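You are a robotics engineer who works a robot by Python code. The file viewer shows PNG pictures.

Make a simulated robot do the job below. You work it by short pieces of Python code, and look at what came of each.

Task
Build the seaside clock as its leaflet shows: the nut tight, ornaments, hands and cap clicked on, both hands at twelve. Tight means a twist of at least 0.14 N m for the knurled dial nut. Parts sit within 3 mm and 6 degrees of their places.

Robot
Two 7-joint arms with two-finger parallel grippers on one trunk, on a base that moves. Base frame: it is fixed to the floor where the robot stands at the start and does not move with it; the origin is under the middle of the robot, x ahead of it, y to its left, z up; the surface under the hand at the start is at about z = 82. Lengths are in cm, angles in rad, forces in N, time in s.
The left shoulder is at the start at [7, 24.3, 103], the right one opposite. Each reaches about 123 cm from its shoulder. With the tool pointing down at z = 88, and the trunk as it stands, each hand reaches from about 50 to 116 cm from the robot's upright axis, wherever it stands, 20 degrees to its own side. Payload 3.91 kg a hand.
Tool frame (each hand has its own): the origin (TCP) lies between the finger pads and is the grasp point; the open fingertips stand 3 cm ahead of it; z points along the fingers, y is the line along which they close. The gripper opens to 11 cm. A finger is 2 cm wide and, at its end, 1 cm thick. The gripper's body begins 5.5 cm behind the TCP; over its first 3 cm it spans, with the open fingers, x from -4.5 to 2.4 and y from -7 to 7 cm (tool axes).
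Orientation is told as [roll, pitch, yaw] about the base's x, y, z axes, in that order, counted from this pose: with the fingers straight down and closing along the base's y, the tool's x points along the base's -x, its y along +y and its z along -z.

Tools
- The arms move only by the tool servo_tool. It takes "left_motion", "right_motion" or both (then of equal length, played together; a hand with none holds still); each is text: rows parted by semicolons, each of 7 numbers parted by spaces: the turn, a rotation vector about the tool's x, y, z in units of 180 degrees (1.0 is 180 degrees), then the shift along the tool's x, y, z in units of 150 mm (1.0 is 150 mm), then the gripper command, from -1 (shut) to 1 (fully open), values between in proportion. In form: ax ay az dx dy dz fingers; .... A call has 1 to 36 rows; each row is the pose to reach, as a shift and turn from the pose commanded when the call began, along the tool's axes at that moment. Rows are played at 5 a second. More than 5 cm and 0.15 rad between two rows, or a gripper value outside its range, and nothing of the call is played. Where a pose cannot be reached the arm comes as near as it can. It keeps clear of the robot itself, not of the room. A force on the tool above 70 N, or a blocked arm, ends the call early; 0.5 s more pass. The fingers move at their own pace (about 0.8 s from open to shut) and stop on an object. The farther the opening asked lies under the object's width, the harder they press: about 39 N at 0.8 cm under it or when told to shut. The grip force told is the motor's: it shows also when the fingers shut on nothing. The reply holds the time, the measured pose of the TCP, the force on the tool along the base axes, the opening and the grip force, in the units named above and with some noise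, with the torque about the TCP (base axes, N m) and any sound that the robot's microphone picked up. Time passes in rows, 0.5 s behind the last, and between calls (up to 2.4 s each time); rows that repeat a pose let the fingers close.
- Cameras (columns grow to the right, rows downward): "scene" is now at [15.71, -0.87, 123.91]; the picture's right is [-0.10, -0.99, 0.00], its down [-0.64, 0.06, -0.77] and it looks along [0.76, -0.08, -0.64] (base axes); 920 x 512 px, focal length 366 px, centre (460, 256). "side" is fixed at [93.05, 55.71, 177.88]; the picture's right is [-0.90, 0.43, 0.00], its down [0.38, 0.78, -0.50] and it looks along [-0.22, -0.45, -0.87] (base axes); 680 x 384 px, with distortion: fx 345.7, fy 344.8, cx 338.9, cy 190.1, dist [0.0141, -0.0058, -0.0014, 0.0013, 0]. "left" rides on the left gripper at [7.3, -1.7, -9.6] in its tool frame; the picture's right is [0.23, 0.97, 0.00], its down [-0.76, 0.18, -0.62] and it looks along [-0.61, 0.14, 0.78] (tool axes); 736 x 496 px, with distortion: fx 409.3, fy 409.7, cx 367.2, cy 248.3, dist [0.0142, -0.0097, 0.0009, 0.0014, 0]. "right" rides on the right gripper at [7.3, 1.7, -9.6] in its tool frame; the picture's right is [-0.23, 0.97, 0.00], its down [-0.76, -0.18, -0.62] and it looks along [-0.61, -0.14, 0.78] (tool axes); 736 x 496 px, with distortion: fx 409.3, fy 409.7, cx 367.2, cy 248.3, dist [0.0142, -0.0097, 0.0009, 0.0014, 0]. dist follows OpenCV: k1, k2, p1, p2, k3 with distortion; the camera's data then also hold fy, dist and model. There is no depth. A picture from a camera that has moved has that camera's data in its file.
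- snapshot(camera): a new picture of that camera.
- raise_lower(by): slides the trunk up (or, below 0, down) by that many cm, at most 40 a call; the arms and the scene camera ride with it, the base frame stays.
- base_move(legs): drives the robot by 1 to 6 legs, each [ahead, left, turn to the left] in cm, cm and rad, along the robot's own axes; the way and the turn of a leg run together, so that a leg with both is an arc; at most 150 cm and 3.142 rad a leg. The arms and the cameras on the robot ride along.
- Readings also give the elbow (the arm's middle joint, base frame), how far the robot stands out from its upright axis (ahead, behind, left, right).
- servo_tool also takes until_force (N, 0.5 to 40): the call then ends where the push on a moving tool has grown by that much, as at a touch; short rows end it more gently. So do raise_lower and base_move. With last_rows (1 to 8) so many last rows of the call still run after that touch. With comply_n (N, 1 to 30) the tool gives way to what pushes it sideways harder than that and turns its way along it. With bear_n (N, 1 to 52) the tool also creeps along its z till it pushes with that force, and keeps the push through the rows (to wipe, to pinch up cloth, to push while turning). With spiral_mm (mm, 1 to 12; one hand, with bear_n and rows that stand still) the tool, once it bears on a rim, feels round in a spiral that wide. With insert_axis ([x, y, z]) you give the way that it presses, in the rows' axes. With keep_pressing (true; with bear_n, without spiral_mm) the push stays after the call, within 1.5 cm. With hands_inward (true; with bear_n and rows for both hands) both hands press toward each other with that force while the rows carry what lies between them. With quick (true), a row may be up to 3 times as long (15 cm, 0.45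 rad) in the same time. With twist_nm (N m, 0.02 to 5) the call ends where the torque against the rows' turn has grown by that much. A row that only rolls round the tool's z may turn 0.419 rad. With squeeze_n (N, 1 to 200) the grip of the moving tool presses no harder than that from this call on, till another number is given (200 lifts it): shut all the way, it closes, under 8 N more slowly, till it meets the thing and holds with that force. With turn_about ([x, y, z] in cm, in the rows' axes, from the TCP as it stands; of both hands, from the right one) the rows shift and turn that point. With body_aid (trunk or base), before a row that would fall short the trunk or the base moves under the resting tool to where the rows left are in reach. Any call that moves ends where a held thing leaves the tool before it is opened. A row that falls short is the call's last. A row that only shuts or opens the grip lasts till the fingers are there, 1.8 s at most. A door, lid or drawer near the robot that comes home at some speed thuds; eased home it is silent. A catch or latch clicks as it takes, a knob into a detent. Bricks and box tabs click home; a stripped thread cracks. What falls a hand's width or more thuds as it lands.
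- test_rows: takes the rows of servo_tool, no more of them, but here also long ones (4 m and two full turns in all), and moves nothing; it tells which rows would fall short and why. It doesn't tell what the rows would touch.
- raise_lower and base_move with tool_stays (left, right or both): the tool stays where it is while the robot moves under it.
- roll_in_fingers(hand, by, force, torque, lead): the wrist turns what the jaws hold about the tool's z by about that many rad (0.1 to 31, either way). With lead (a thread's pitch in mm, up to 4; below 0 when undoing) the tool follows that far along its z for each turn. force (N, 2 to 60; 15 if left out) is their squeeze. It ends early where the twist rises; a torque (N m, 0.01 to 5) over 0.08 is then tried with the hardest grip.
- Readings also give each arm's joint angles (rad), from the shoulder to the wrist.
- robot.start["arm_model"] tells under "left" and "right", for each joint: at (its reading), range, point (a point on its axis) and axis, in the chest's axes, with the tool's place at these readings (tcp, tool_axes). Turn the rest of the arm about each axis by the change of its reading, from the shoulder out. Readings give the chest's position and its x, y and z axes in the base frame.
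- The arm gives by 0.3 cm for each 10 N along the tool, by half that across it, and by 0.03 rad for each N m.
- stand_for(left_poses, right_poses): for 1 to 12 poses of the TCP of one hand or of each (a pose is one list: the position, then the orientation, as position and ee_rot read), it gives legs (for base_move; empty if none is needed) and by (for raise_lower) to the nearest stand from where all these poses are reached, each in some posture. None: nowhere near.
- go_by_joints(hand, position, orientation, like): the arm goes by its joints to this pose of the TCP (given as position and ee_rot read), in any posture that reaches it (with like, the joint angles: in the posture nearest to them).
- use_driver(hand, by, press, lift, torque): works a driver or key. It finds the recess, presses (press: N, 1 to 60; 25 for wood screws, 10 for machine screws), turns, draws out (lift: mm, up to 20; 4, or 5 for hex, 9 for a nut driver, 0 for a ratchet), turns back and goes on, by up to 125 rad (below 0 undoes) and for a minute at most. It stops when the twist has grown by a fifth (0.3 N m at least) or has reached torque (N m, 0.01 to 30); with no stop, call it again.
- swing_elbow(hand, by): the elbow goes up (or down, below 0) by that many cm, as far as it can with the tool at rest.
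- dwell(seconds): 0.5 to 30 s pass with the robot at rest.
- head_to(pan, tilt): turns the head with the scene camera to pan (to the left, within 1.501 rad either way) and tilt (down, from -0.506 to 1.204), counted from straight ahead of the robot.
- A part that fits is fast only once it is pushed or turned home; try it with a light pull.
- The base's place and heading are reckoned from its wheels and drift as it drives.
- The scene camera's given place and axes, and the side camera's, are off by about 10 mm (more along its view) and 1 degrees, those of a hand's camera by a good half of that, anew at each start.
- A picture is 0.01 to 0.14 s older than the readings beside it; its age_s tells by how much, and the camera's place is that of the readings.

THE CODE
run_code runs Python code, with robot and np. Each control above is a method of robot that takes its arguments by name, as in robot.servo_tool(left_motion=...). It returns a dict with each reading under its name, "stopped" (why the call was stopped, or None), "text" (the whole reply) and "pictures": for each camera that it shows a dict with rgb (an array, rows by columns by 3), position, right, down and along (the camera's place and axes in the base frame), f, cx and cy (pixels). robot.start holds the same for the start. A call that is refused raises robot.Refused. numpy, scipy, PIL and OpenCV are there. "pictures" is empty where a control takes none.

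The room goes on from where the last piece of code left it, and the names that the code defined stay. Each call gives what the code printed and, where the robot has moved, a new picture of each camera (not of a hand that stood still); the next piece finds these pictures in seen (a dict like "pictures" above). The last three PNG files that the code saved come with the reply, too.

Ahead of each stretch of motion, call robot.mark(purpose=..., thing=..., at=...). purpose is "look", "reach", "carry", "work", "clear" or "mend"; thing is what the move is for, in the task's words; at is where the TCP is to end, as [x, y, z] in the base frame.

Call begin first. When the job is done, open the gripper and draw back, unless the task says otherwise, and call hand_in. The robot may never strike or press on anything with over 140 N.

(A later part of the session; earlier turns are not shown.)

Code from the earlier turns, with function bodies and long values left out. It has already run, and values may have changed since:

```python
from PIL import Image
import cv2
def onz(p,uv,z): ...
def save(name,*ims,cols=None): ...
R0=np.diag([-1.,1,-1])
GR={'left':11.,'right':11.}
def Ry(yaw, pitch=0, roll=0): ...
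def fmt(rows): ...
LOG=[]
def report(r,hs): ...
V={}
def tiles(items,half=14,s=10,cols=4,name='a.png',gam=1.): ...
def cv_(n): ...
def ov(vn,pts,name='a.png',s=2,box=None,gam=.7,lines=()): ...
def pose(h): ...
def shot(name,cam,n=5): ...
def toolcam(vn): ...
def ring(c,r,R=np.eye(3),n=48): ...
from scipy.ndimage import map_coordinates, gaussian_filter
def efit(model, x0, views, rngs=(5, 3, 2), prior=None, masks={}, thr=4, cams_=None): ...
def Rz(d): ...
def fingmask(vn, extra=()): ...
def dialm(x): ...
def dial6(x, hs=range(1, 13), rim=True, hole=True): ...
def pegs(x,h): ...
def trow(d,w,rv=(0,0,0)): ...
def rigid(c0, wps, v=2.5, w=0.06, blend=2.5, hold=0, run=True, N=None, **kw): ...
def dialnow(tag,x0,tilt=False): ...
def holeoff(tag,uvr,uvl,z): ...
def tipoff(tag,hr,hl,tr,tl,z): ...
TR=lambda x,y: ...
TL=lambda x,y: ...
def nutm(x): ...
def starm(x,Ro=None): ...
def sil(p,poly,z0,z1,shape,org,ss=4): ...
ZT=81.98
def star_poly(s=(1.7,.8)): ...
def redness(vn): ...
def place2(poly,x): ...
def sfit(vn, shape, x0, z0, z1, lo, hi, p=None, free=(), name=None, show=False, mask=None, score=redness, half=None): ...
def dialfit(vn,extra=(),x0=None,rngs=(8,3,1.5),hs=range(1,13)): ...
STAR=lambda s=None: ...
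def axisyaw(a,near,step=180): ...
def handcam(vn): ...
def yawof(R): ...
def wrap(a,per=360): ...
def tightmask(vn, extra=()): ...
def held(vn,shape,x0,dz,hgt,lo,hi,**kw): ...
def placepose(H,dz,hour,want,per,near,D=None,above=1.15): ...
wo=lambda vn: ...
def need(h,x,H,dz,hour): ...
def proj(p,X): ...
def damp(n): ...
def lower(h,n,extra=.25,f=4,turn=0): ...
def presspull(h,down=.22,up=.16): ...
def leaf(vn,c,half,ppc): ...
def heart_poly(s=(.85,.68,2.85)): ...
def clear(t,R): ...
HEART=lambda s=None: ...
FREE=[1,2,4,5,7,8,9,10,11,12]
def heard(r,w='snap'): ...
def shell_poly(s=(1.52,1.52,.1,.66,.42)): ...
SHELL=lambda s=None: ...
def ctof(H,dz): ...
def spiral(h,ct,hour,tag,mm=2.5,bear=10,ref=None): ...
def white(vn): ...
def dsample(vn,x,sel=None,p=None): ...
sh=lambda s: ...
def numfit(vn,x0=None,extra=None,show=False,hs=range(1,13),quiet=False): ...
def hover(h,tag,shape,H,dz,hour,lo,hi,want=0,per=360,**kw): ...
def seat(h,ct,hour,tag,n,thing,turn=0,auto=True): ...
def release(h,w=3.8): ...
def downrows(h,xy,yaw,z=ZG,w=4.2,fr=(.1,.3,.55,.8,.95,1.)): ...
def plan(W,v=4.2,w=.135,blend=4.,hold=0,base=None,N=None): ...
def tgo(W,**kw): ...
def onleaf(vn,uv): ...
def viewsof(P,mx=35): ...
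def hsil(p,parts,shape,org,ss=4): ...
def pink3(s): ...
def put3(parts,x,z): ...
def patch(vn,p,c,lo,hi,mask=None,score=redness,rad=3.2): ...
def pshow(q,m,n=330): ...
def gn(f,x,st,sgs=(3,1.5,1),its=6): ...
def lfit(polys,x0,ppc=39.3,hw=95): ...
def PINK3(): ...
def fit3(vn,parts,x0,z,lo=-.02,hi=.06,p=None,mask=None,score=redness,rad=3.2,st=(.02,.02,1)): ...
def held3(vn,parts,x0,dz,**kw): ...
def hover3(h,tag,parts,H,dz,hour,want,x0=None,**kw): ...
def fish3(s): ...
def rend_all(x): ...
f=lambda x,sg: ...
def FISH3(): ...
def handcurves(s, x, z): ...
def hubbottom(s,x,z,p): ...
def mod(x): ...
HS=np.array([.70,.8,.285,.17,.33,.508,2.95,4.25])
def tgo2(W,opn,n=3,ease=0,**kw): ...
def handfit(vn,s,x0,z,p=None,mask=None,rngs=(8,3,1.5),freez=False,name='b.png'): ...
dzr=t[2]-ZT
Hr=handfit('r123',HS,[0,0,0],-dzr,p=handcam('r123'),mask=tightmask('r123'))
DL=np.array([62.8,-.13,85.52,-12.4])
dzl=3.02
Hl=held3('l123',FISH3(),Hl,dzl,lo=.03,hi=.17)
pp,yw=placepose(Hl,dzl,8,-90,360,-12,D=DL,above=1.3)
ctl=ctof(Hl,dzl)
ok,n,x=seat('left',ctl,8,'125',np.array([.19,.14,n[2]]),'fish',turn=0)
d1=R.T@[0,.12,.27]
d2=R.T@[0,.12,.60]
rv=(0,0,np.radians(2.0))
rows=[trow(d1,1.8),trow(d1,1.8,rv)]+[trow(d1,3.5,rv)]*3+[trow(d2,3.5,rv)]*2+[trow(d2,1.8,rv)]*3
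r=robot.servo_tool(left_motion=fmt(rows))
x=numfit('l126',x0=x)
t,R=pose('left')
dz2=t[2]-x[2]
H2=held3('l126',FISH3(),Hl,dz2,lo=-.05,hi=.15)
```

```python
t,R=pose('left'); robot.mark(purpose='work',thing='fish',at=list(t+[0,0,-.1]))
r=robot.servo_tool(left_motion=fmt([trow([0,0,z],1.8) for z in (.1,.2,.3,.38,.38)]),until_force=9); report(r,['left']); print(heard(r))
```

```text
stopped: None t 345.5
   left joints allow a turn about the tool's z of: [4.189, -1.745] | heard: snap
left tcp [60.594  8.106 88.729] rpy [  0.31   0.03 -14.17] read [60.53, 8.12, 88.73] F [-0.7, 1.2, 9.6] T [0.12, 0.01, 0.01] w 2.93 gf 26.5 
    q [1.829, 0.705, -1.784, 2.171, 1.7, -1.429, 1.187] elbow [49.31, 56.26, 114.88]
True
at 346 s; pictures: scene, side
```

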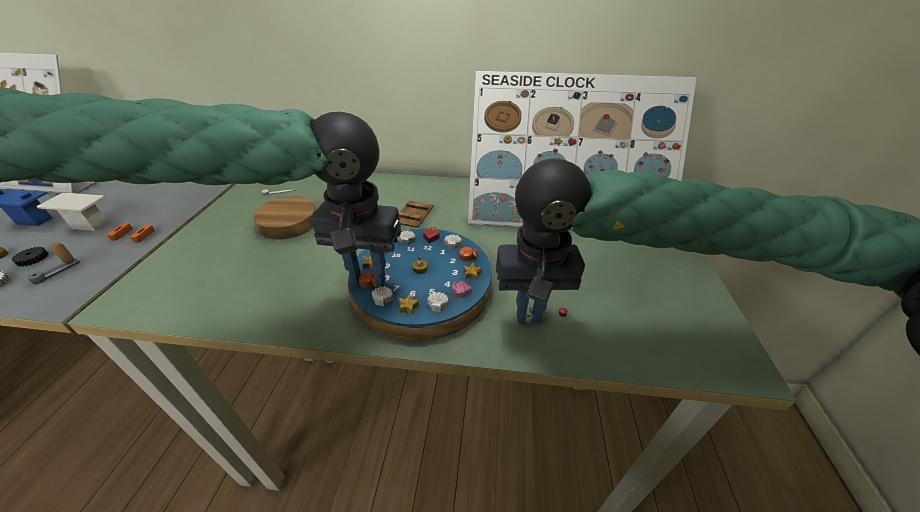

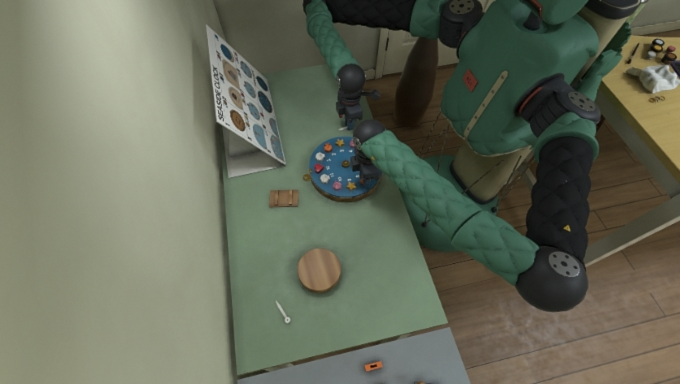

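```python
FREE.remove(8); DL=np.array([62.92,-.15,85.52,-14.4])
DX={}
for vn,x0 in [('l126',DL),('l124',[62.88,-.05,85.52,-12.9]),('l120',[62.73,-.17,85.5,-12.06]),('l116',[62.89,-.05,85.59,-12.75]),('l117a',[62.84,-.16,85.5,-12.75]),('l111',[62.99,-.18,85.54,-12.64]),('l112a',[62.85,-.12,85.55,-12.63]),('l107b',[62.79,-.15,85.5,-12.7]),('l54',[62.85,-.13,85.57,-12.87]),('r113',[62.75,-.19,85.65,-12.68]),('r114b',[62.75,-.28,85.56,-12.85]),('r50',[62.46,-.09,85.52,-12.85])]:
    DX[vn]=numfit(vn,x0=x0,quiet=True)
def dcam(vn):
    p=dict(cv_(vn)); x=DX[vn]; Rr_=Rz(-x[3]); p['position']=Rr_@(p['position']-x[:3])
    for k in('right','down','along'): p[k]=Rr_@p[k]
    return p
def side(vn,c=(0,0),ppc=130):
    # picture on the upright plane through the shaft that faces the camera
    p=dcam(vn); d=p['position'][:2]-c; d/=np.linalg.norm(d); e=np.array([-d[1],d[0]])
    a,z=np.meshgrid((np.arange(int(1.8*ppc))+.5)/ppc-.9,3.7-(np.arange(int(3.1*ppc))+.5)/ppc)
    uv=proj(p,np.c_[c[0]+a.ravel()*e[0],c[1]+a.ravel()*e[1],z.ravel()]).reshape(*a.shape,2).astype(np.float32)
    im=(255*(cv2.remap(V[vn]['rgb'],uv[...,0],uv[...,1],cv2.INTER_CUBIC)/255.)**.7).astype(np.uint8); o=im.copy()
    cv2.line(o,(int(.9*ppc),0),(int(.9*ppc),999),(255,0,0),1)
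    for zz in np.arange(1,3.6,.5): cv2.line(o,(0,int((3.7-zz)*ppc)),(999,int((3.7-zz)*ppc)),(255,255,0),1)
    im=cv2.addWeighted(o,.4,im,.6,0); cv2.putText(im,'%s %d %d'%(vn,np.degrees(np.arctan2(*d[::-1])),np.degrees(np.arctan2(np.linalg.norm(p['position'][:2]),p['position'][2]-2.5))),(3,14),0,.45,(255,255,0),1); return im
save('a.png',*[side(v) for v in DX],cols=6)
```

```text
at 346 s; pictures: a.png
```

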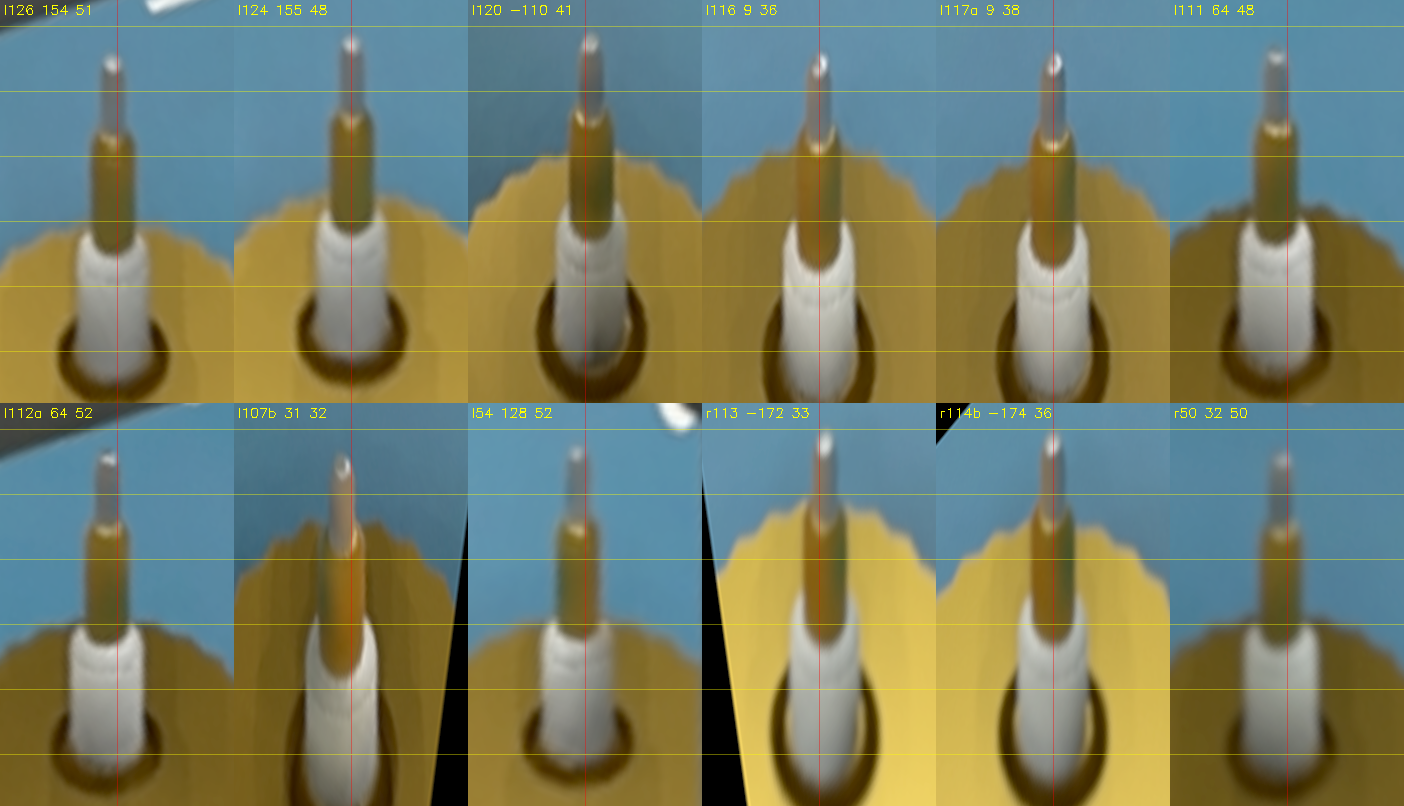

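```python
SO=np.array([.06,0,0])
def shaft(x): return np.array(x[:3])+Rz(x[3])@SO
print(viewsof([97.5,35.5,82.4],70))
shot('sc127','scene',8); print(onz(cv_('sc127'),(265,191),ZT+.4))
DR=np.array([62.78,-.17,85.52,-14.4]); yw=DR[3]-0.2; pp=shaft(DR)+[0,0,3.9+dzr]-np.r_[Rz(yw)[:2,:2]@Hr[:2],0]; print(pp)
t,R=pose('left'); tr,_=pose('right'); robot.mark(purpose='carry',thing='hour hand',at=list(pp))
W={'left':[(t+[0,0,4.2],None,3.6),((95.5,34,92.5),Ry(-77),3.0),((97.5,35.5,90),Ry(-80),3.0),((97.5,35.5,88.2),Ry(-80),3.0)],
   'right':[(tr+[0,0,7.5],None,None),(pp+[-.8,-1.5,1.6],Ry(yw+1),None),(pp+[0,0,1.0],Ry(yw),None),(pp,Ry(yw),None)]}
r=tgo2(W,{'left':3.6},ease=.25,blend=3.,v=3.9)
shot('r128','right'); shot('l128','left')
```

```text
[(60.5, 'l17', 7, 48), (60.6, 'l6', 7, 48), (60.7, 'l0', 7, 48)]
[98.172 35.693 82.38 ]
[62.886 -0.2   92.521]
18 rows: every row is in reach
stopped: None t 350.2
   left joints allow a turn about the tool's z of: [2.094, -3.84] | right joints allow a turn about the tool's z of: [4.363, -1.571]
left tcp [97.588 35.453 87.594] rpy [  0.03  -0.44 -80.13] read [97.54, 35.44, 87.64] F [0.2, 0.1, -1.1] T [0.02, 0.01, -0.01] w 3.03 gf 0.1 
    q [1.693, 0.693, -1.731, 1.197, 1.688, -1.515, -0.902] elbow [50.71, 55.81, 109.37]
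right tcp [62.937 -0.07  92.568] rpy [ -0.25   0.03 -14.66] read [62.94, -0.06, 92.65] F [1.0, 0.5, -0.1] T [0.0, -0.03, 0.03] w 1.29 gf 27.3 
    q [1.543, 0.543, -1.384, 2.053, -1.522, 1.738, -1.374] elbow [55.25, -48.92, 103.75]
at 350 s; pictures: scene, right, left, side
```

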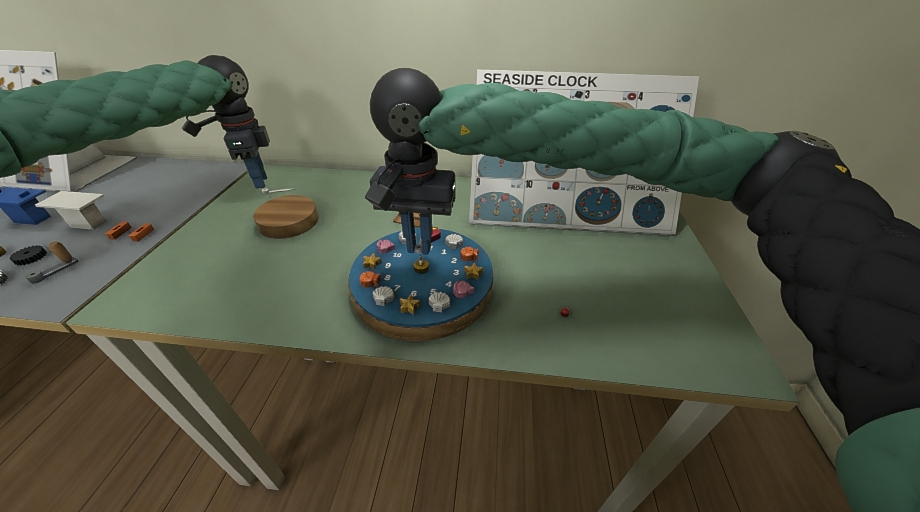

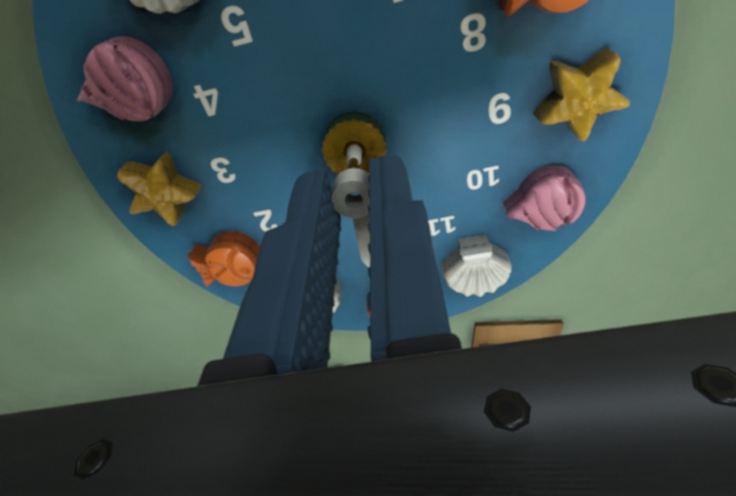

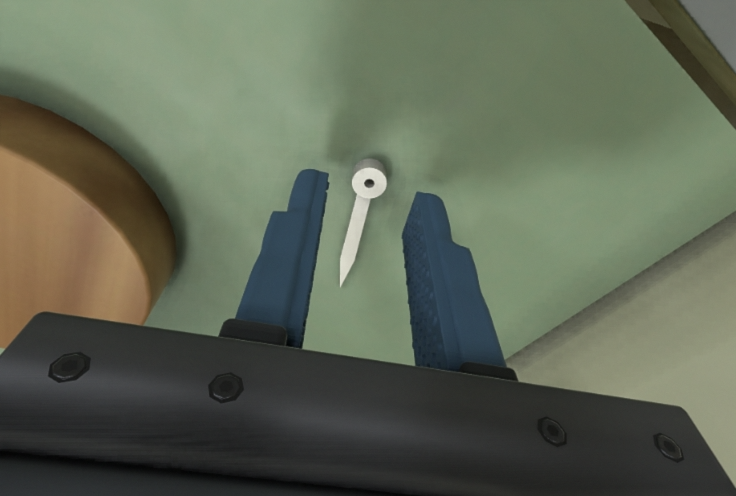

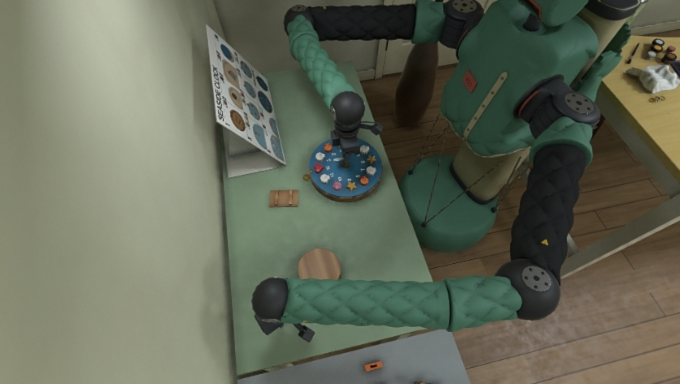

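```python
x=numfit('r128',x0=DR,extra=[proj(toolcam('r128'),ring([0,0,2.8],1.2))]); t,R=pose('right')
def hubm(vn,s,x0,z,freez=False):
    p=handcam(vn); mk={vn:tightmask(vn)}; an=np.radians(np.linspace(125,235,22))
    def mod(x):
        zz=x[3] if freez else z; return handcurves(s,x,zz)+[np.c_[x[0]+s[0]*np.cos(an),x[1]+s[0]*np.sin(an),np.full(22,zz)]]
    x=efit(mod,np.r_[x0[:3],z] if freez else x0[:3],[vn],rngs=(3,2,1.5),masks=mk,cams_={vn:p},thr=2); print(vn,'hub',x,efit.info); hubm.m=mod(x); return x
H2=hubm('r128',HS,Hr,-dzr); H3=hubm('r123',HS,Hr,-dzr); H2=hubm('r128',HS,Hr,-dzr)
def centreshow(vn,x,curves,name='a.png',s=7,box=(305,100,405,280)):
    t,R=V[vn]['t'] if 't' in V[vn] else pose(V[vn]['cam']); c=shaft(x)
    ls=[t+(R@R0@l.T).T for l in curves]+[ring(c+[0,0,1.05],1.2),ring(c+[0,0,1.05],.42),ring(c+[0,0,1.75],.28),ring(c+[0,0,1.9],.17),ring(c+[0,0,2.7],.17),ring(c+[0,0,3.27],.09)]
    ov(vn,[],name,s=s,box=box,lines=ls,gam=.6); a=np.array(Image.open(name)); ov(vn,[],name,s=s,box=box,gam=.6); save(name,a,np.array(Image.open(name)))
centreshow('r128',x,hubm.m)
n=shaft(x)-(t+R@ctof(H2,dzr)); print('need',n,'turn',x[3]-yawof(R)-H2[2])
```

```text
r128 num [ 62.889  -0.245  85.599 -14.334] [4, 5, 8, 9, 10] rms px 0.05
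r128 hub [-0.049  0.006  0.498] (69, np.float64(0.20779964037269538))
r123 hub [-0.05   0.006  0.565] (62, np.float64(0.2039365642063178))
r128 hub [-0.049  0.006  0.498] (69, np.float64(0.20779964037269538))
need [ 0.061 -0.195 -3.868] turn -0.1711950311851152
at 350 s; pictures: a.png
```

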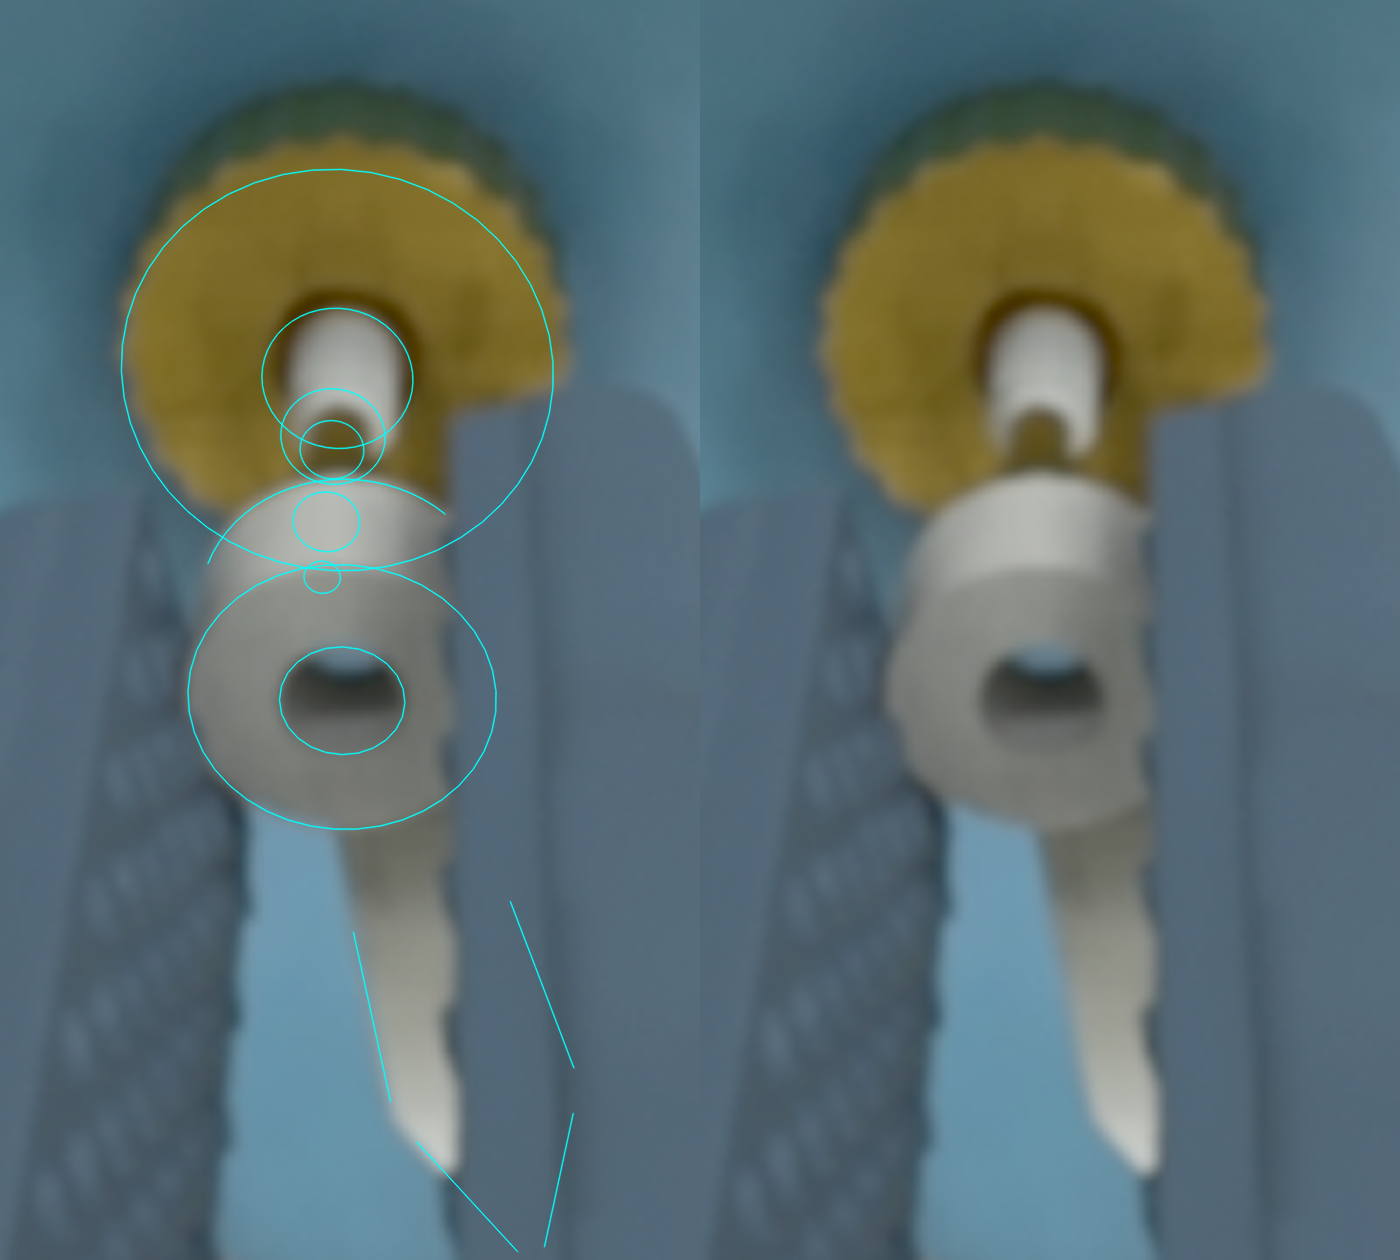

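```python
DX['r128']=x
for vn,x0 in [('l125a',[62.92,-.12,85.52,-13.]),('l125b',[63.01,-.09,85.5,-14.7])]: DX[vn]=numfit(vn,x0=x0)
def nutfit(vn,zf=1.05,rr=1.24,free=False):
    p=dcam(vn); mk={vn:fingmask(vn,[proj(toolcam(vn),ring([0,0,2.8],.85))])}
    d=p['position'][:2]/np.linalg.norm(p['position'][:2]); a0=np.arctan2(d[1],d[0]); an=a0+np.linspace(-1.9,1.9,40)
    mod=lambda x:[ring([x[0],x[1],zf],x[2],n=120),np.c_[x[0]+.42*np.cos(an),x[1]+.42*np.sin(an),0*an+zf]]
    x=efit(mod,[0,0,rr],[vn],rngs=(5,3,2),masks=mk,cams_={vn:p},thr=3); print(vn,'az',round(np.degrees(a0)),'nut',x,efit.info); return x
for vn in ['l54','l107b','l111','l112a','r50','r113','r114b','l116','l117a','l120','l124','l125a','l125b','l126','r128']: nutfit(vn)
save('a.png',*[side(v) for v in ['l124','l125a','l125b','l126','r128']],cols=5)
```

```text
l125a num [ 62.925  -0.123  85.521 -13.004] [5, 6, 7] rms px 0.04
l125b num [ 63.011  -0.09   85.491 -14.736] [2, 5, 6, 7] rms px 0.03
l54 az 128 nut [ 0.084 -0.004  1.21 ] (83, np.float64(0.1010226971209823))
l107b az 31 nut [ 0.09  -0.034  1.218] (115, np.float64(0.40310018259551605))
l111 az 65 nut [ 0.079 -0.031  1.215] (151, np.float64(0.20614414714258278))
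l112a az 64 nut [ 0.073 -0.04   1.217] (146, np.float64(0.20954433035899706))
r50 az 32 nut [ 0.049 -0.024  1.213] (149, np.float64(0.20808559286758066))
r113 az -173 nut [ 0.084 -0.036  1.231] (116, np.float64(0.3559825060224998))
r114b az -174 nut [0.08  0.007 1.228] (126, np.float64(0.3868752257402758))
l116 az 9 nut [0.078 0.009 1.218] (155, np.float64(0.381497977844067))
l117a az 9 nut [0.078 0.011 1.218] (153, np.float64(0.359797274014625))
l120 az -110 nut [0.076 0.049 1.223] (157, np.float64(0.2891719381473461))
l124 az 155 nut [ 0.081 -0.045  1.222] (157, np.float64(0.17173091710293573))
l125a az 155 nut [ 0.059 -0.041  1.224] (153, np.float64(0.20007099739141393))
l125b az 156 nut [-0.075 -0.     1.222] (153, np.float64(0.2040368560899929))
l126 az 155 nut [-0.074  0.066  1.22 ] (152, np.float64(0.2008917202318622))
r128 az 161 nut [-0.058  0.081  1.225] (105, np.float64(0.22508827480526844))
at 350 s; pictures: a.png
```

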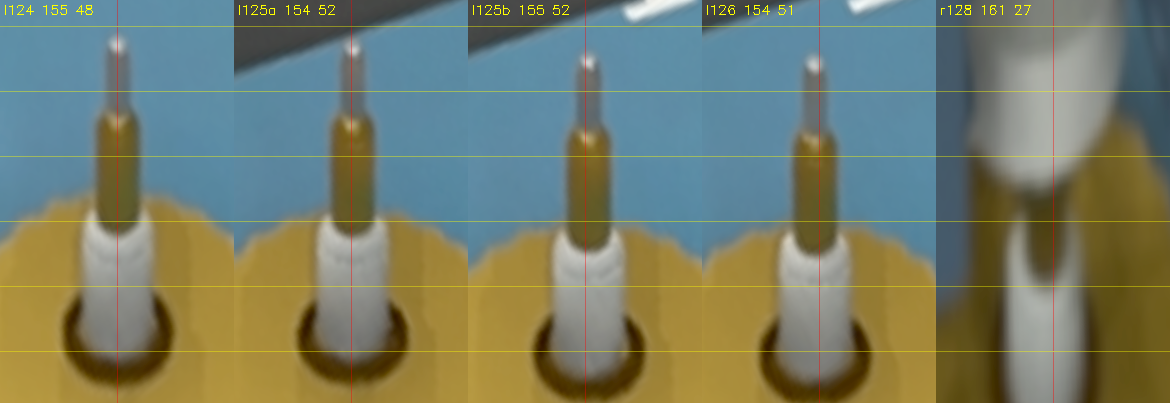

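```python
for i,r in enumerate(LOG):
    tx=r['text']
    if 'roll' in tx or 'twist' in tx:
        for j in (i-2,i-1,i,i+1):
            q=LOG[j]; ex=[l for l in q['text'].split('\n') if not any(l.startswith(k) for k in ['time_s','left_','right_','trunk travel','robot x','stands out','chest ','head pan','left joints','right joints'])]
            print(j,q.get('time_s'),'L',q['left_position'],q['left_grip_width'],q['left_ft_force'],q['left_ft_torque'],'|',' | '.join(ex))
        print()
tiles([(v,proj(cv_(v),np.array(DX[v][:3])+[0,0,.8])[0]) for v in ['l126','l125a','l112a','l54','r50','l117a']],half=58,s=4,cols=3,gam=.55)
```

```text
42 83.2 L [62.63, -0.11, 89.02] 2.33 [0.5, -0.3, -0.2] [0.03, -0.03, 0.02] | stopped in row 9 (left hand): the force on the tool changed by as much as was asked; the commanded pose now lies on the row's line, as far along as the tool got
43 87.6 L [62.57, -0.21, 89.09] 2.26 [3.2, -2.0, 3.4] [-0.02, -0.06, -0.01] | 
44 139.6 L [62.63, -0.23, 89.03] 3.57 [-0.3, -1.2, -0.9] [-0.03, 0.01, 0.03] | fingers rolled: 13.998 | strokes: 6
45 141.2 L [62.66, -0.22, 89.02] 3.57 [1.1, -0.2, 0.4] [-0.02, 0.0, 0.04] | 

44 139.6 L [62.63, -0.23, 89.03] 3.57 [-0.3, -1.2, -0.9] [-0.03, 0.01, 0.03] | fingers rolled: 13.998 | strokes: 6
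45 141.2 L [62.66, -0.22, 89.02] 3.57 [1.1, -0.2, 0.4] [-0.02, 0.0, 0.04] | 
46 174.1 L [62.64, 0.0, 88.9] 3.56 [0.6, 0.5, -0.1] [-0.01, -0.01, 0.0] | fingers rolled: 7.226 | strokes: 5 | stopped: the twist at the wrist rose to the torque asked for
47 176.7 L [63.59, 19.33, 87.55] 4.2 [-0.4, 0.4, 0.6] [-0.02, 0.0, 0.01] | 

at 350 s; pictures: a.png
```

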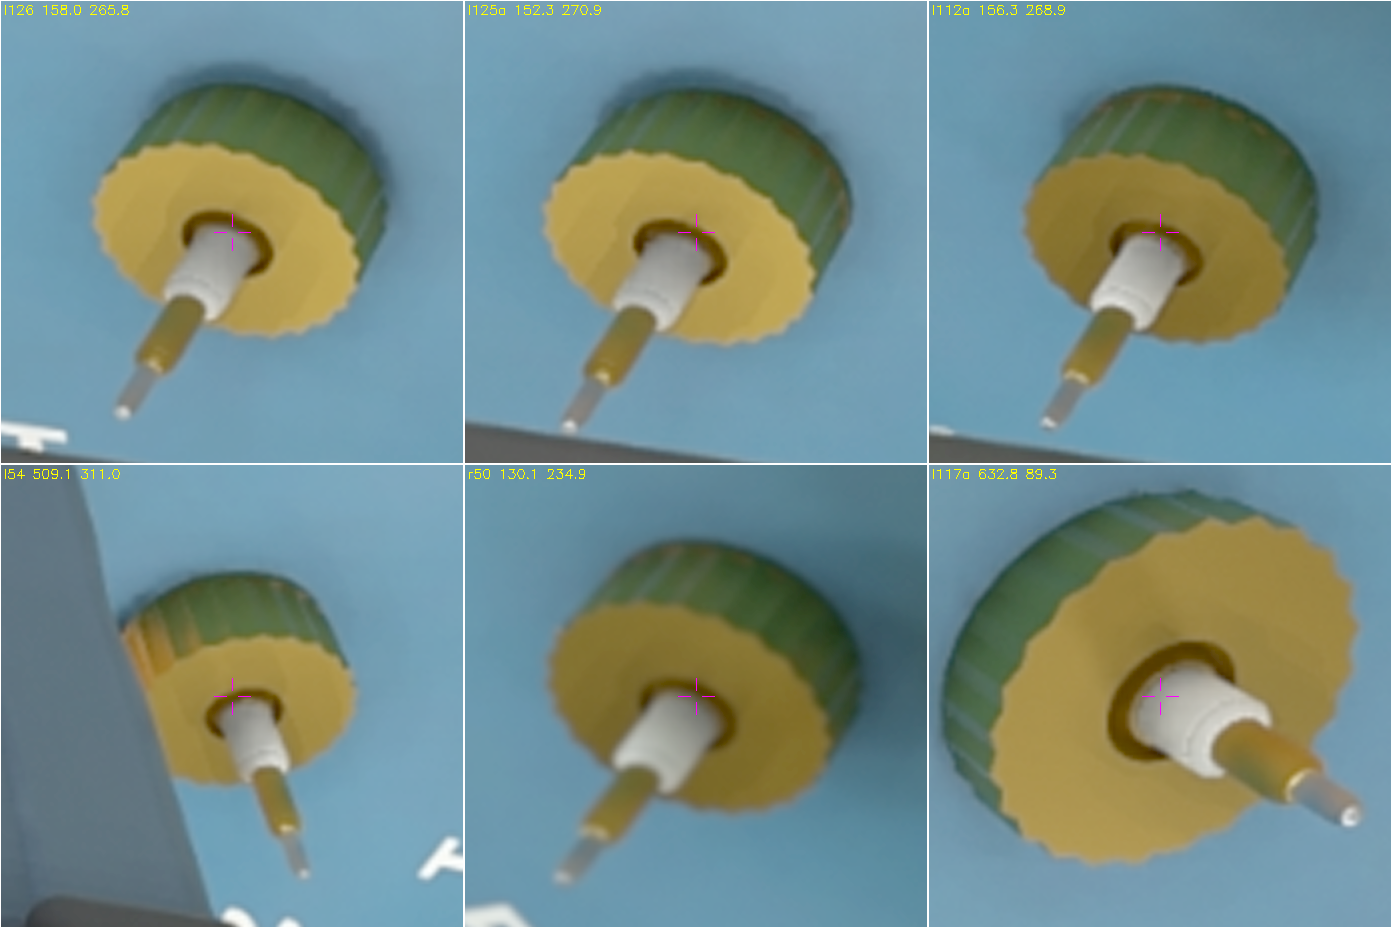

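```python
def cneed(h,vn,ct,x0,zf=1.05):
    shot(vn,h,4); x=numfit(vn,x0=x0,extra=[proj(toolcam(vn),ring([0,0,2.8],1.2))]); DX[vn]=x
    try: q=nutfit(vn); good=efit.info[0]>35 and abs(q[2]-1.222)<.04
    except Exception as e: good=False
    if good: SO[:2]=q[:2]
    t,R=pose(h); n=shaft(x)-(t+R@ct); print('need',n,'nut used',good); return n,x
SO[:2]=[-.06,.08]; ctr=ctof(H2,dzr); Hr=H2
t,R=pose('right'); robot.mark(purpose='work',thing='hour hand',at=list(t+[0,0,-2.8]))
d=np.array([-.015,-.04,0]); zs=[.15,.4,.7,1.0,1.3,1.6,1.85,2.1,2.35,2.6,2.8,3.0,3.15]
r=robot.servo_tool(right_motion=fmt([trow(R.T@(d-[0,0,z]),GR['right']) for z in zs]),until_force=7); report(r,['right'])
n,x=cneed('right','r129',ctr,x); centreshow('r129',x,hubm.m,box=(305,120,405,280))
```

```text
stopped: stopped in row 13 (right hand): the force on the tool changed by as much as was asked; the commanded pose now lies on the row's line, as far along as the tool got t 353.4
   right joints allow a turn about the tool's z of: [4.363, -1.571] | heard: snap | stopped in row 13 (right hand): the force on the tool changed by as much as was asked; the commanded pose now lies on the row's line, as far along as the tool got
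right tcp [62.915 -0.106 89.657] rpy [ -0.31  -0.04 -14.67] read [62.88, -0.03, 89.68] F [1.1, -0.9, 1.3] T [0.04, -0.03, 0.0] w 1.29 gf 27.5 
    q [1.51, 0.546, -1.405, 2.061, -1.564, 1.717, -1.375] elbow [55.09, -49.37, 102.28]
r129 num [ 62.918  -0.171  85.472 -14.287] [4, 5, 8, 9, 10] rms px 0.05
r129 az 162 nut [-0.035  0.086  1.271] (21, np.float64(0.26599994765081525))
need [ 0.012  0.025 -1.084] nut used False
at 353 s; pictures: scene, right, side, a.png
```

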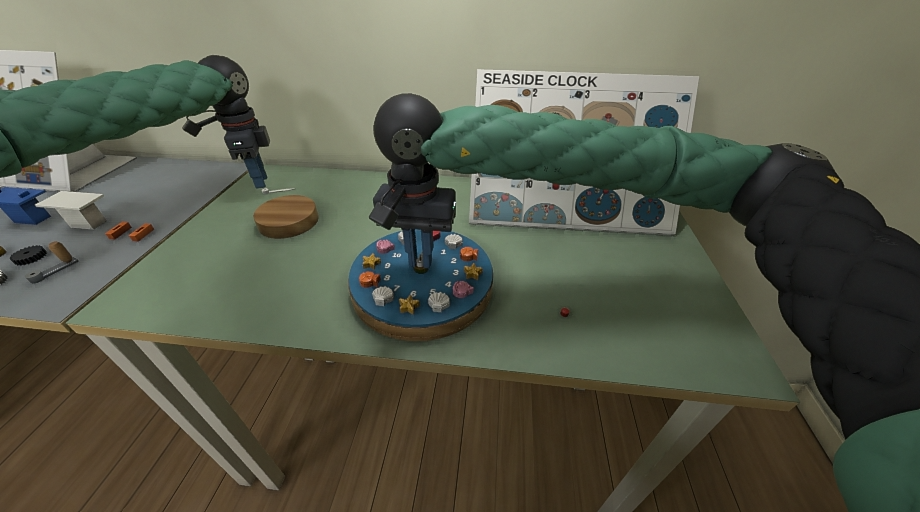

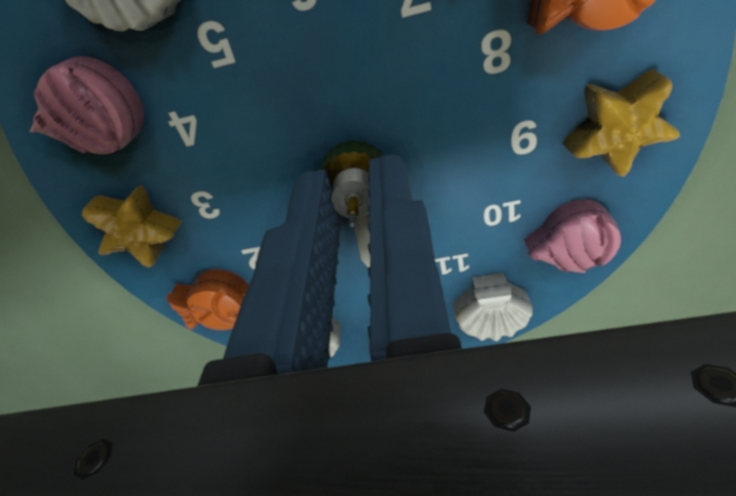

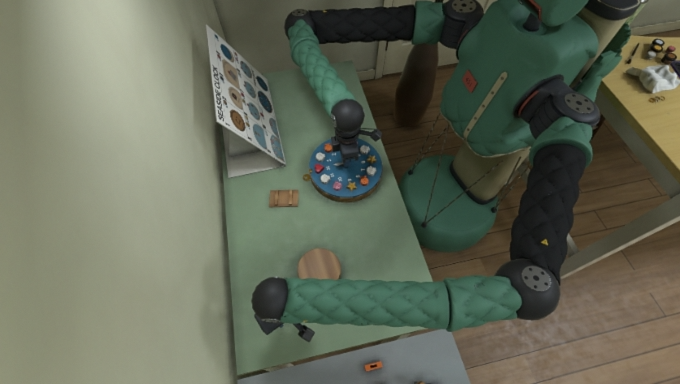

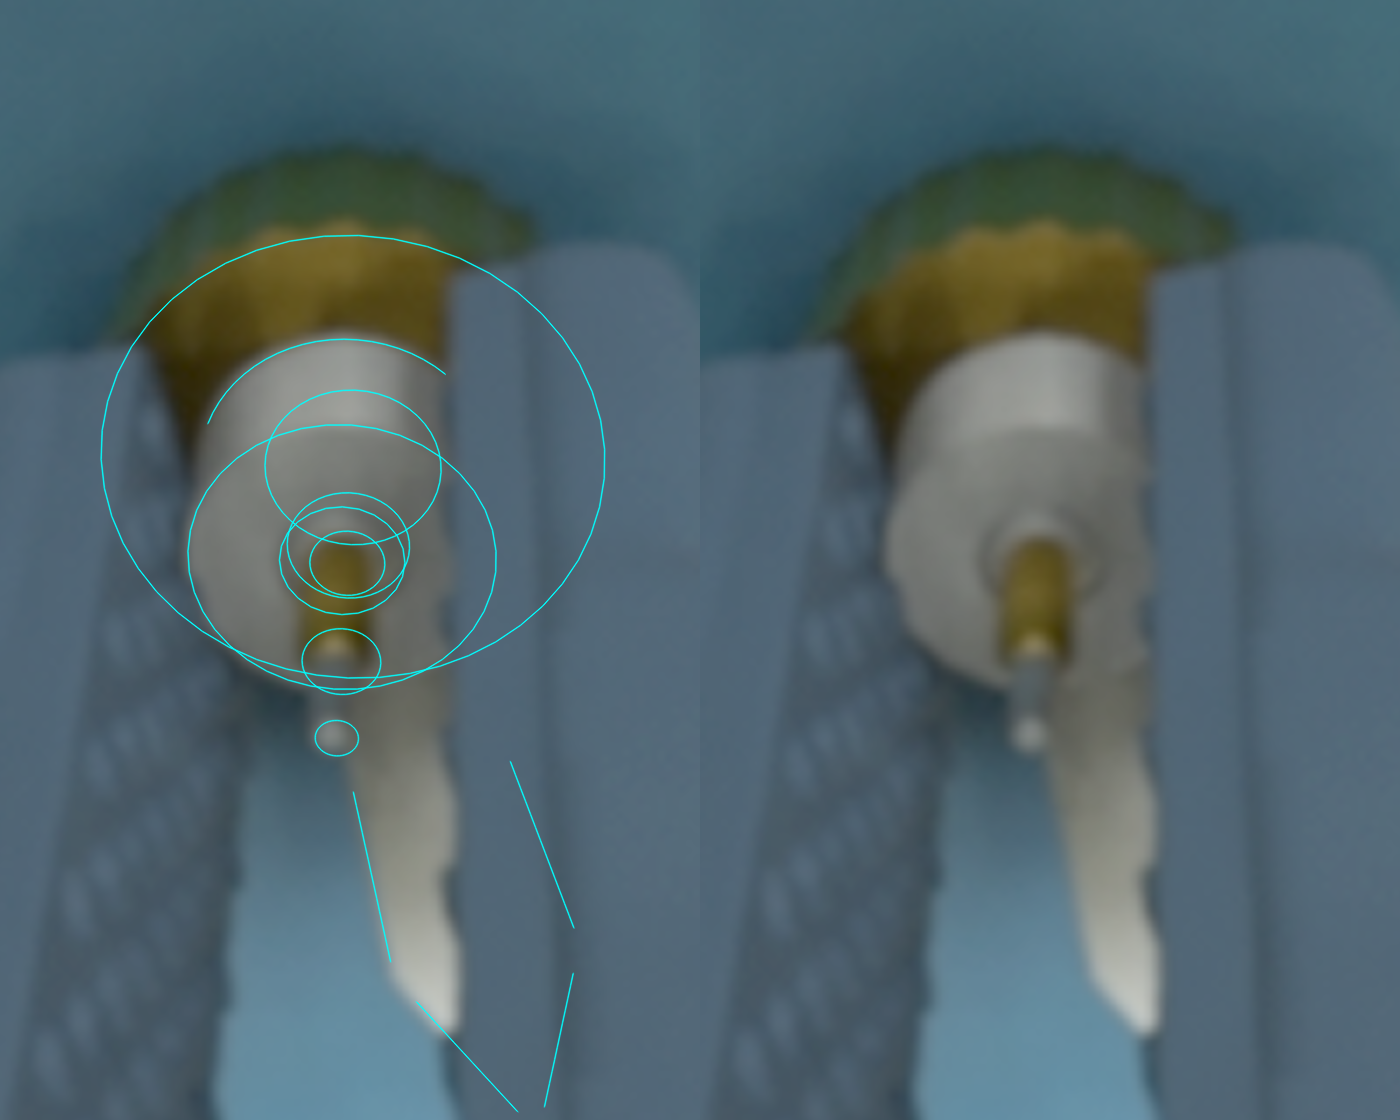

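```python
DR=x.copy(); p=cv_('l128')
hub=onz(p,(369.5,183),ZT+.8); tip=onz(p,(340.5,288),ZT+.17); a_=onz(p,(340.5,259),ZT+.17); b_=onz(p,(355.5,262),ZT+.17); print(hub,tip,a_,b_)
d=(tip-hub)[:2]; L_=np.linalg.norm(d); ya=np.degrees(np.arctan2(d[1],d[0])); l1=np.linalg.norm(((a_+b_)/2-hub)[:2]); print(L_,ya,l1,np.linalg.norm(a_-b_)/2)
an=np.radians(np.linspace(125,235,22))
def mod(x):
    s=np.r_[x[3:6],.17,x[6:10]]; return handcurves(s,x,ZT)+[np.c_[x[0]+s[0]*np.cos(an+np.radians(x[2])),x[1]+s[0]*np.sin(an+np.radians(x[2])),np.full(22,ZT)]]
xm=efit(mod,np.r_[hub[:2],ya,.7,.8,.18,.26,.38,l1,L_],['l128'],rngs=(3,2,1.5)); print(xm,efit.info)
ov('l128',[],'a.png',s=6,box=(320,145,410,300),lines=mod(xm))
o=viewsof([53.4,-22,82.5],30); print(o)
tiles([(v[1],proj(cv_(v[1]),[53.4,-22,82.5])[0]) for v in o[:8]],half=40,s=4,cols=4,gam=.7,name='b.png')
```

```text
[97.721 35.359 82.78 ] [98.877 28.826 82.15 ] [98.196 30.645 82.15 ] [98.935 30.755 82.15 ]
6.635130658867216 -79.96653945680752 4.735309020574255 0.37341918489464054
[ 97.7    35.337 -80.313   0.702   0.776   0.197   0.305   0.351   4.64    6.632] (137, np.float64(0.05455077127563715))
[(15.6, 'r123', -51, 43), (16.0, 'r109', 18, 44), (16.1, 'r108', 18, 44), (17.4, 'r122', -53, 38), (18.2, 'r106', 18, 38), (19.8, 'r115', 22, 21), (24.2, 'r46', -97, 51), (24.2, 'r47', -97, 51), (25.2, 'r45', -98, 49)]
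at 353 s; pictures: a.png, b.png
```

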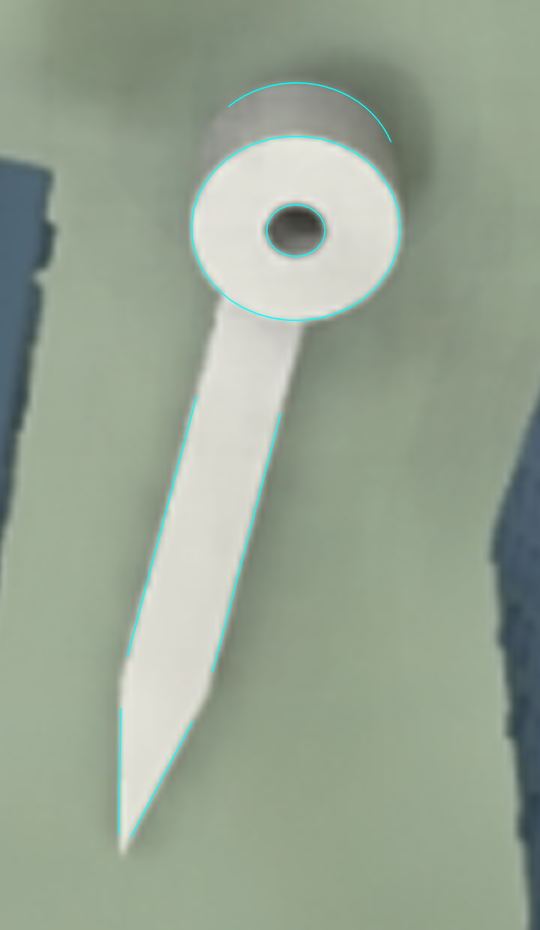

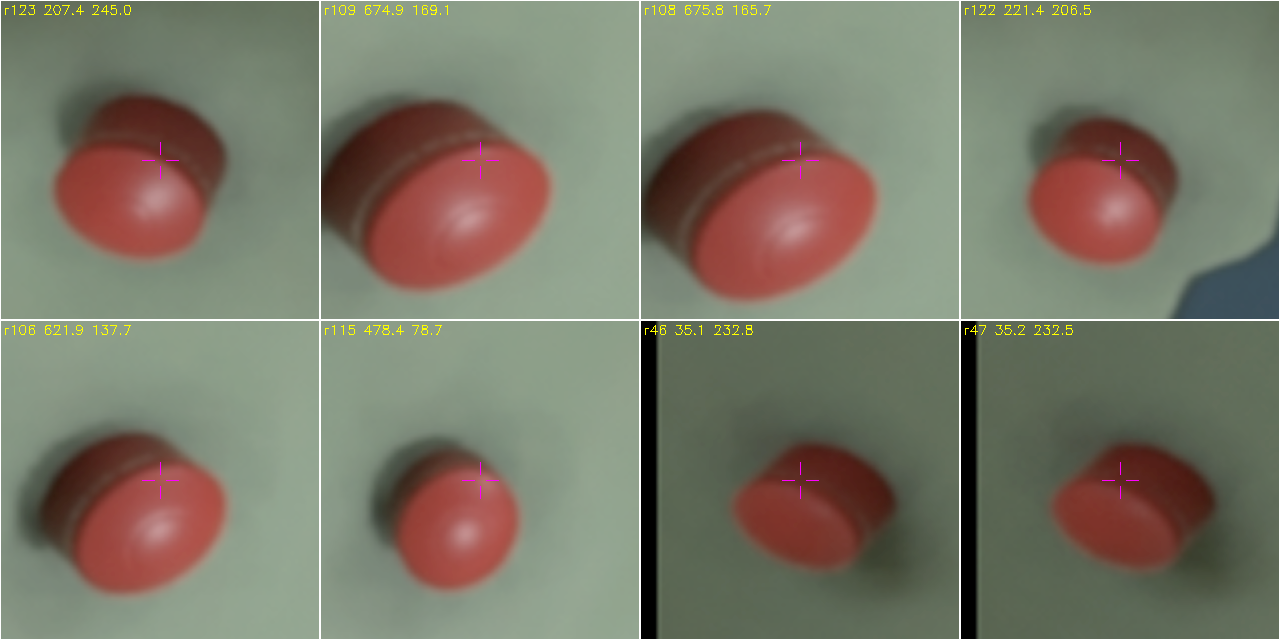

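```python
MS=np.array([.70,.8,.19,.17,.305,.351,4.64,6.63])
def cap3(s):
    r,h1,h2=s; an=np.linspace(0,2*np.pi,40,endpoint=False); c=np.c_[r*np.cos(an),r*np.sin(an)]
    return [np.vstack([np.c_[c,0*an]]+[np.c_[c*k,0*an+h1+(h2-h1)*(1-k*k)] for k in (1,.8,.5,.1)])]
Q=[patch(v,cv_(v),np.r_[53.6,-22.3,82.4],.08,.3,mask=fingmask(v),rad=1.8) for v in ('r123','r109','r122','r106','r46')]
def rend_all(x): return [hsil(q['p'],put3(cap3(x[:3]),np.r_[x[3+2*i:5+2*i],0],ZT),q['M'].shape,q['org']) for i,q in enumerate(Q)]
xc=gn(lambda x,sg:np.concatenate([gaussian_filter((m-q['M'])*q['Wt'],sg).ravel() for m,q in zip(rend_all(x),Q)]),np.r_[.7,.8,.95,[53.6,-22.3]*5],[.02]*13); print(xc); CS=xc[:3]; cp=xc[3:].reshape(-1,2)[:4].mean(0)
save('a.png',*[pshow(q,m,250) for q,m in zip(Q,rend_all(xc))])
t,R=pose('right'); robot.mark(purpose='reach',thing='cap',at=[cp[0],cp[1],85.15])
GR['right']=2.4; W={'right':[(t+[0,0,4.6],None,2.4),((cp[0]+.7,cp[1]+2,92.5),None,2.8),((cp[0],cp[1],89.3),Ry(-14.5),2.8),((cp[0],cp[1],87.4),Ry(-14.5),2.8)]}; m,g=plan(W,blend=2.5,v=3.6)
rr=fmt([trow([0,0,0],2.4)]*3)+'; '+m['right_motion']; N=len(rr.split(';'))
rows=downrows('left',xm[:2],xm[2],z=85.25,w=3.0,fr=(.05,.15,.3,.45,.6,.75,.87,.95,1.)); rows+=[rows[-1]]*(N-len(rows)); print(N,robot.test_rows(right_motion=rr,left_motion=fmt(rows))['text'])
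r=robot.servo_tool(right_motion=rr,left_motion=fmt(rows)); GR.update(g); report(r,['left','right'])
shot('l130','left'); t,R=pose('left'); dzl=t[2]-ZT; print(dzl); Hl=hubm('l130',MS,handfit('l130',MS,np.r_[(Rz(-yawof(R))[:2,:2]@(xm[:2]-t[:2])),0],-dzl,p=handcam('l130'),mask=tightmask('l130')),-dzl,freez=True)
shot('r130','right'); cq=fit3('r130',cap3(CS),np.r_[cp,0],ZT,lo=.08,hi=.3,rad=1.8)
```

```text
[  0.602   0.808   0.95   53.6   -22.349  53.599 -22.346  53.742 -22.438  53.668 -22.281  53.657 -22.409]
14 every row is in reach
stopped: None t 357.3
   left joints allow a turn about the tool's z of: [1.92, -3.84] | right joints allow a turn about the tool's z of: [4.538, -1.396]
left tcp [97.766 35.595 85.241] rpy [  0.07   0.07 -80.14] read [97.84, 35.6, 85.22] F [0.6, -0.4, -0.5] T [-0.01, 0.02, 0.0] w 3.03 gf 0.1 
    q [1.663, 0.688, -1.73, 1.189, 1.669, -1.496, -0.906] elbow [50.85, 55.8, 108.11]
right tcp [ 53.84  -22.344  87.443] rpy [  0.44   0.04 -14.66] read [53.86, -22.35, 87.4] F [0.5, 0.5, 0.1] T [0.03, -0.01, -0.02] w 2.78 gf 0.1 
    q [1.424, 1.052, -1.347, 2.375, -1.56, 1.679, -1.571] elbow [36.39, -69.38, 101.24]
3.2605443263085334
l130 hand [ 0.021  0.018 -0.127] (118, np.float64(0.12023777322601636))
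l130 hub [ 0.012  0.016 -0.128 -3.239] (137, np.float64(0.1381867362385364))
r130 fit [ 53.692 -22.294  98.823] err 0.05
at 357 s; pictures: scene, right, left, side, a.png, b.png
```

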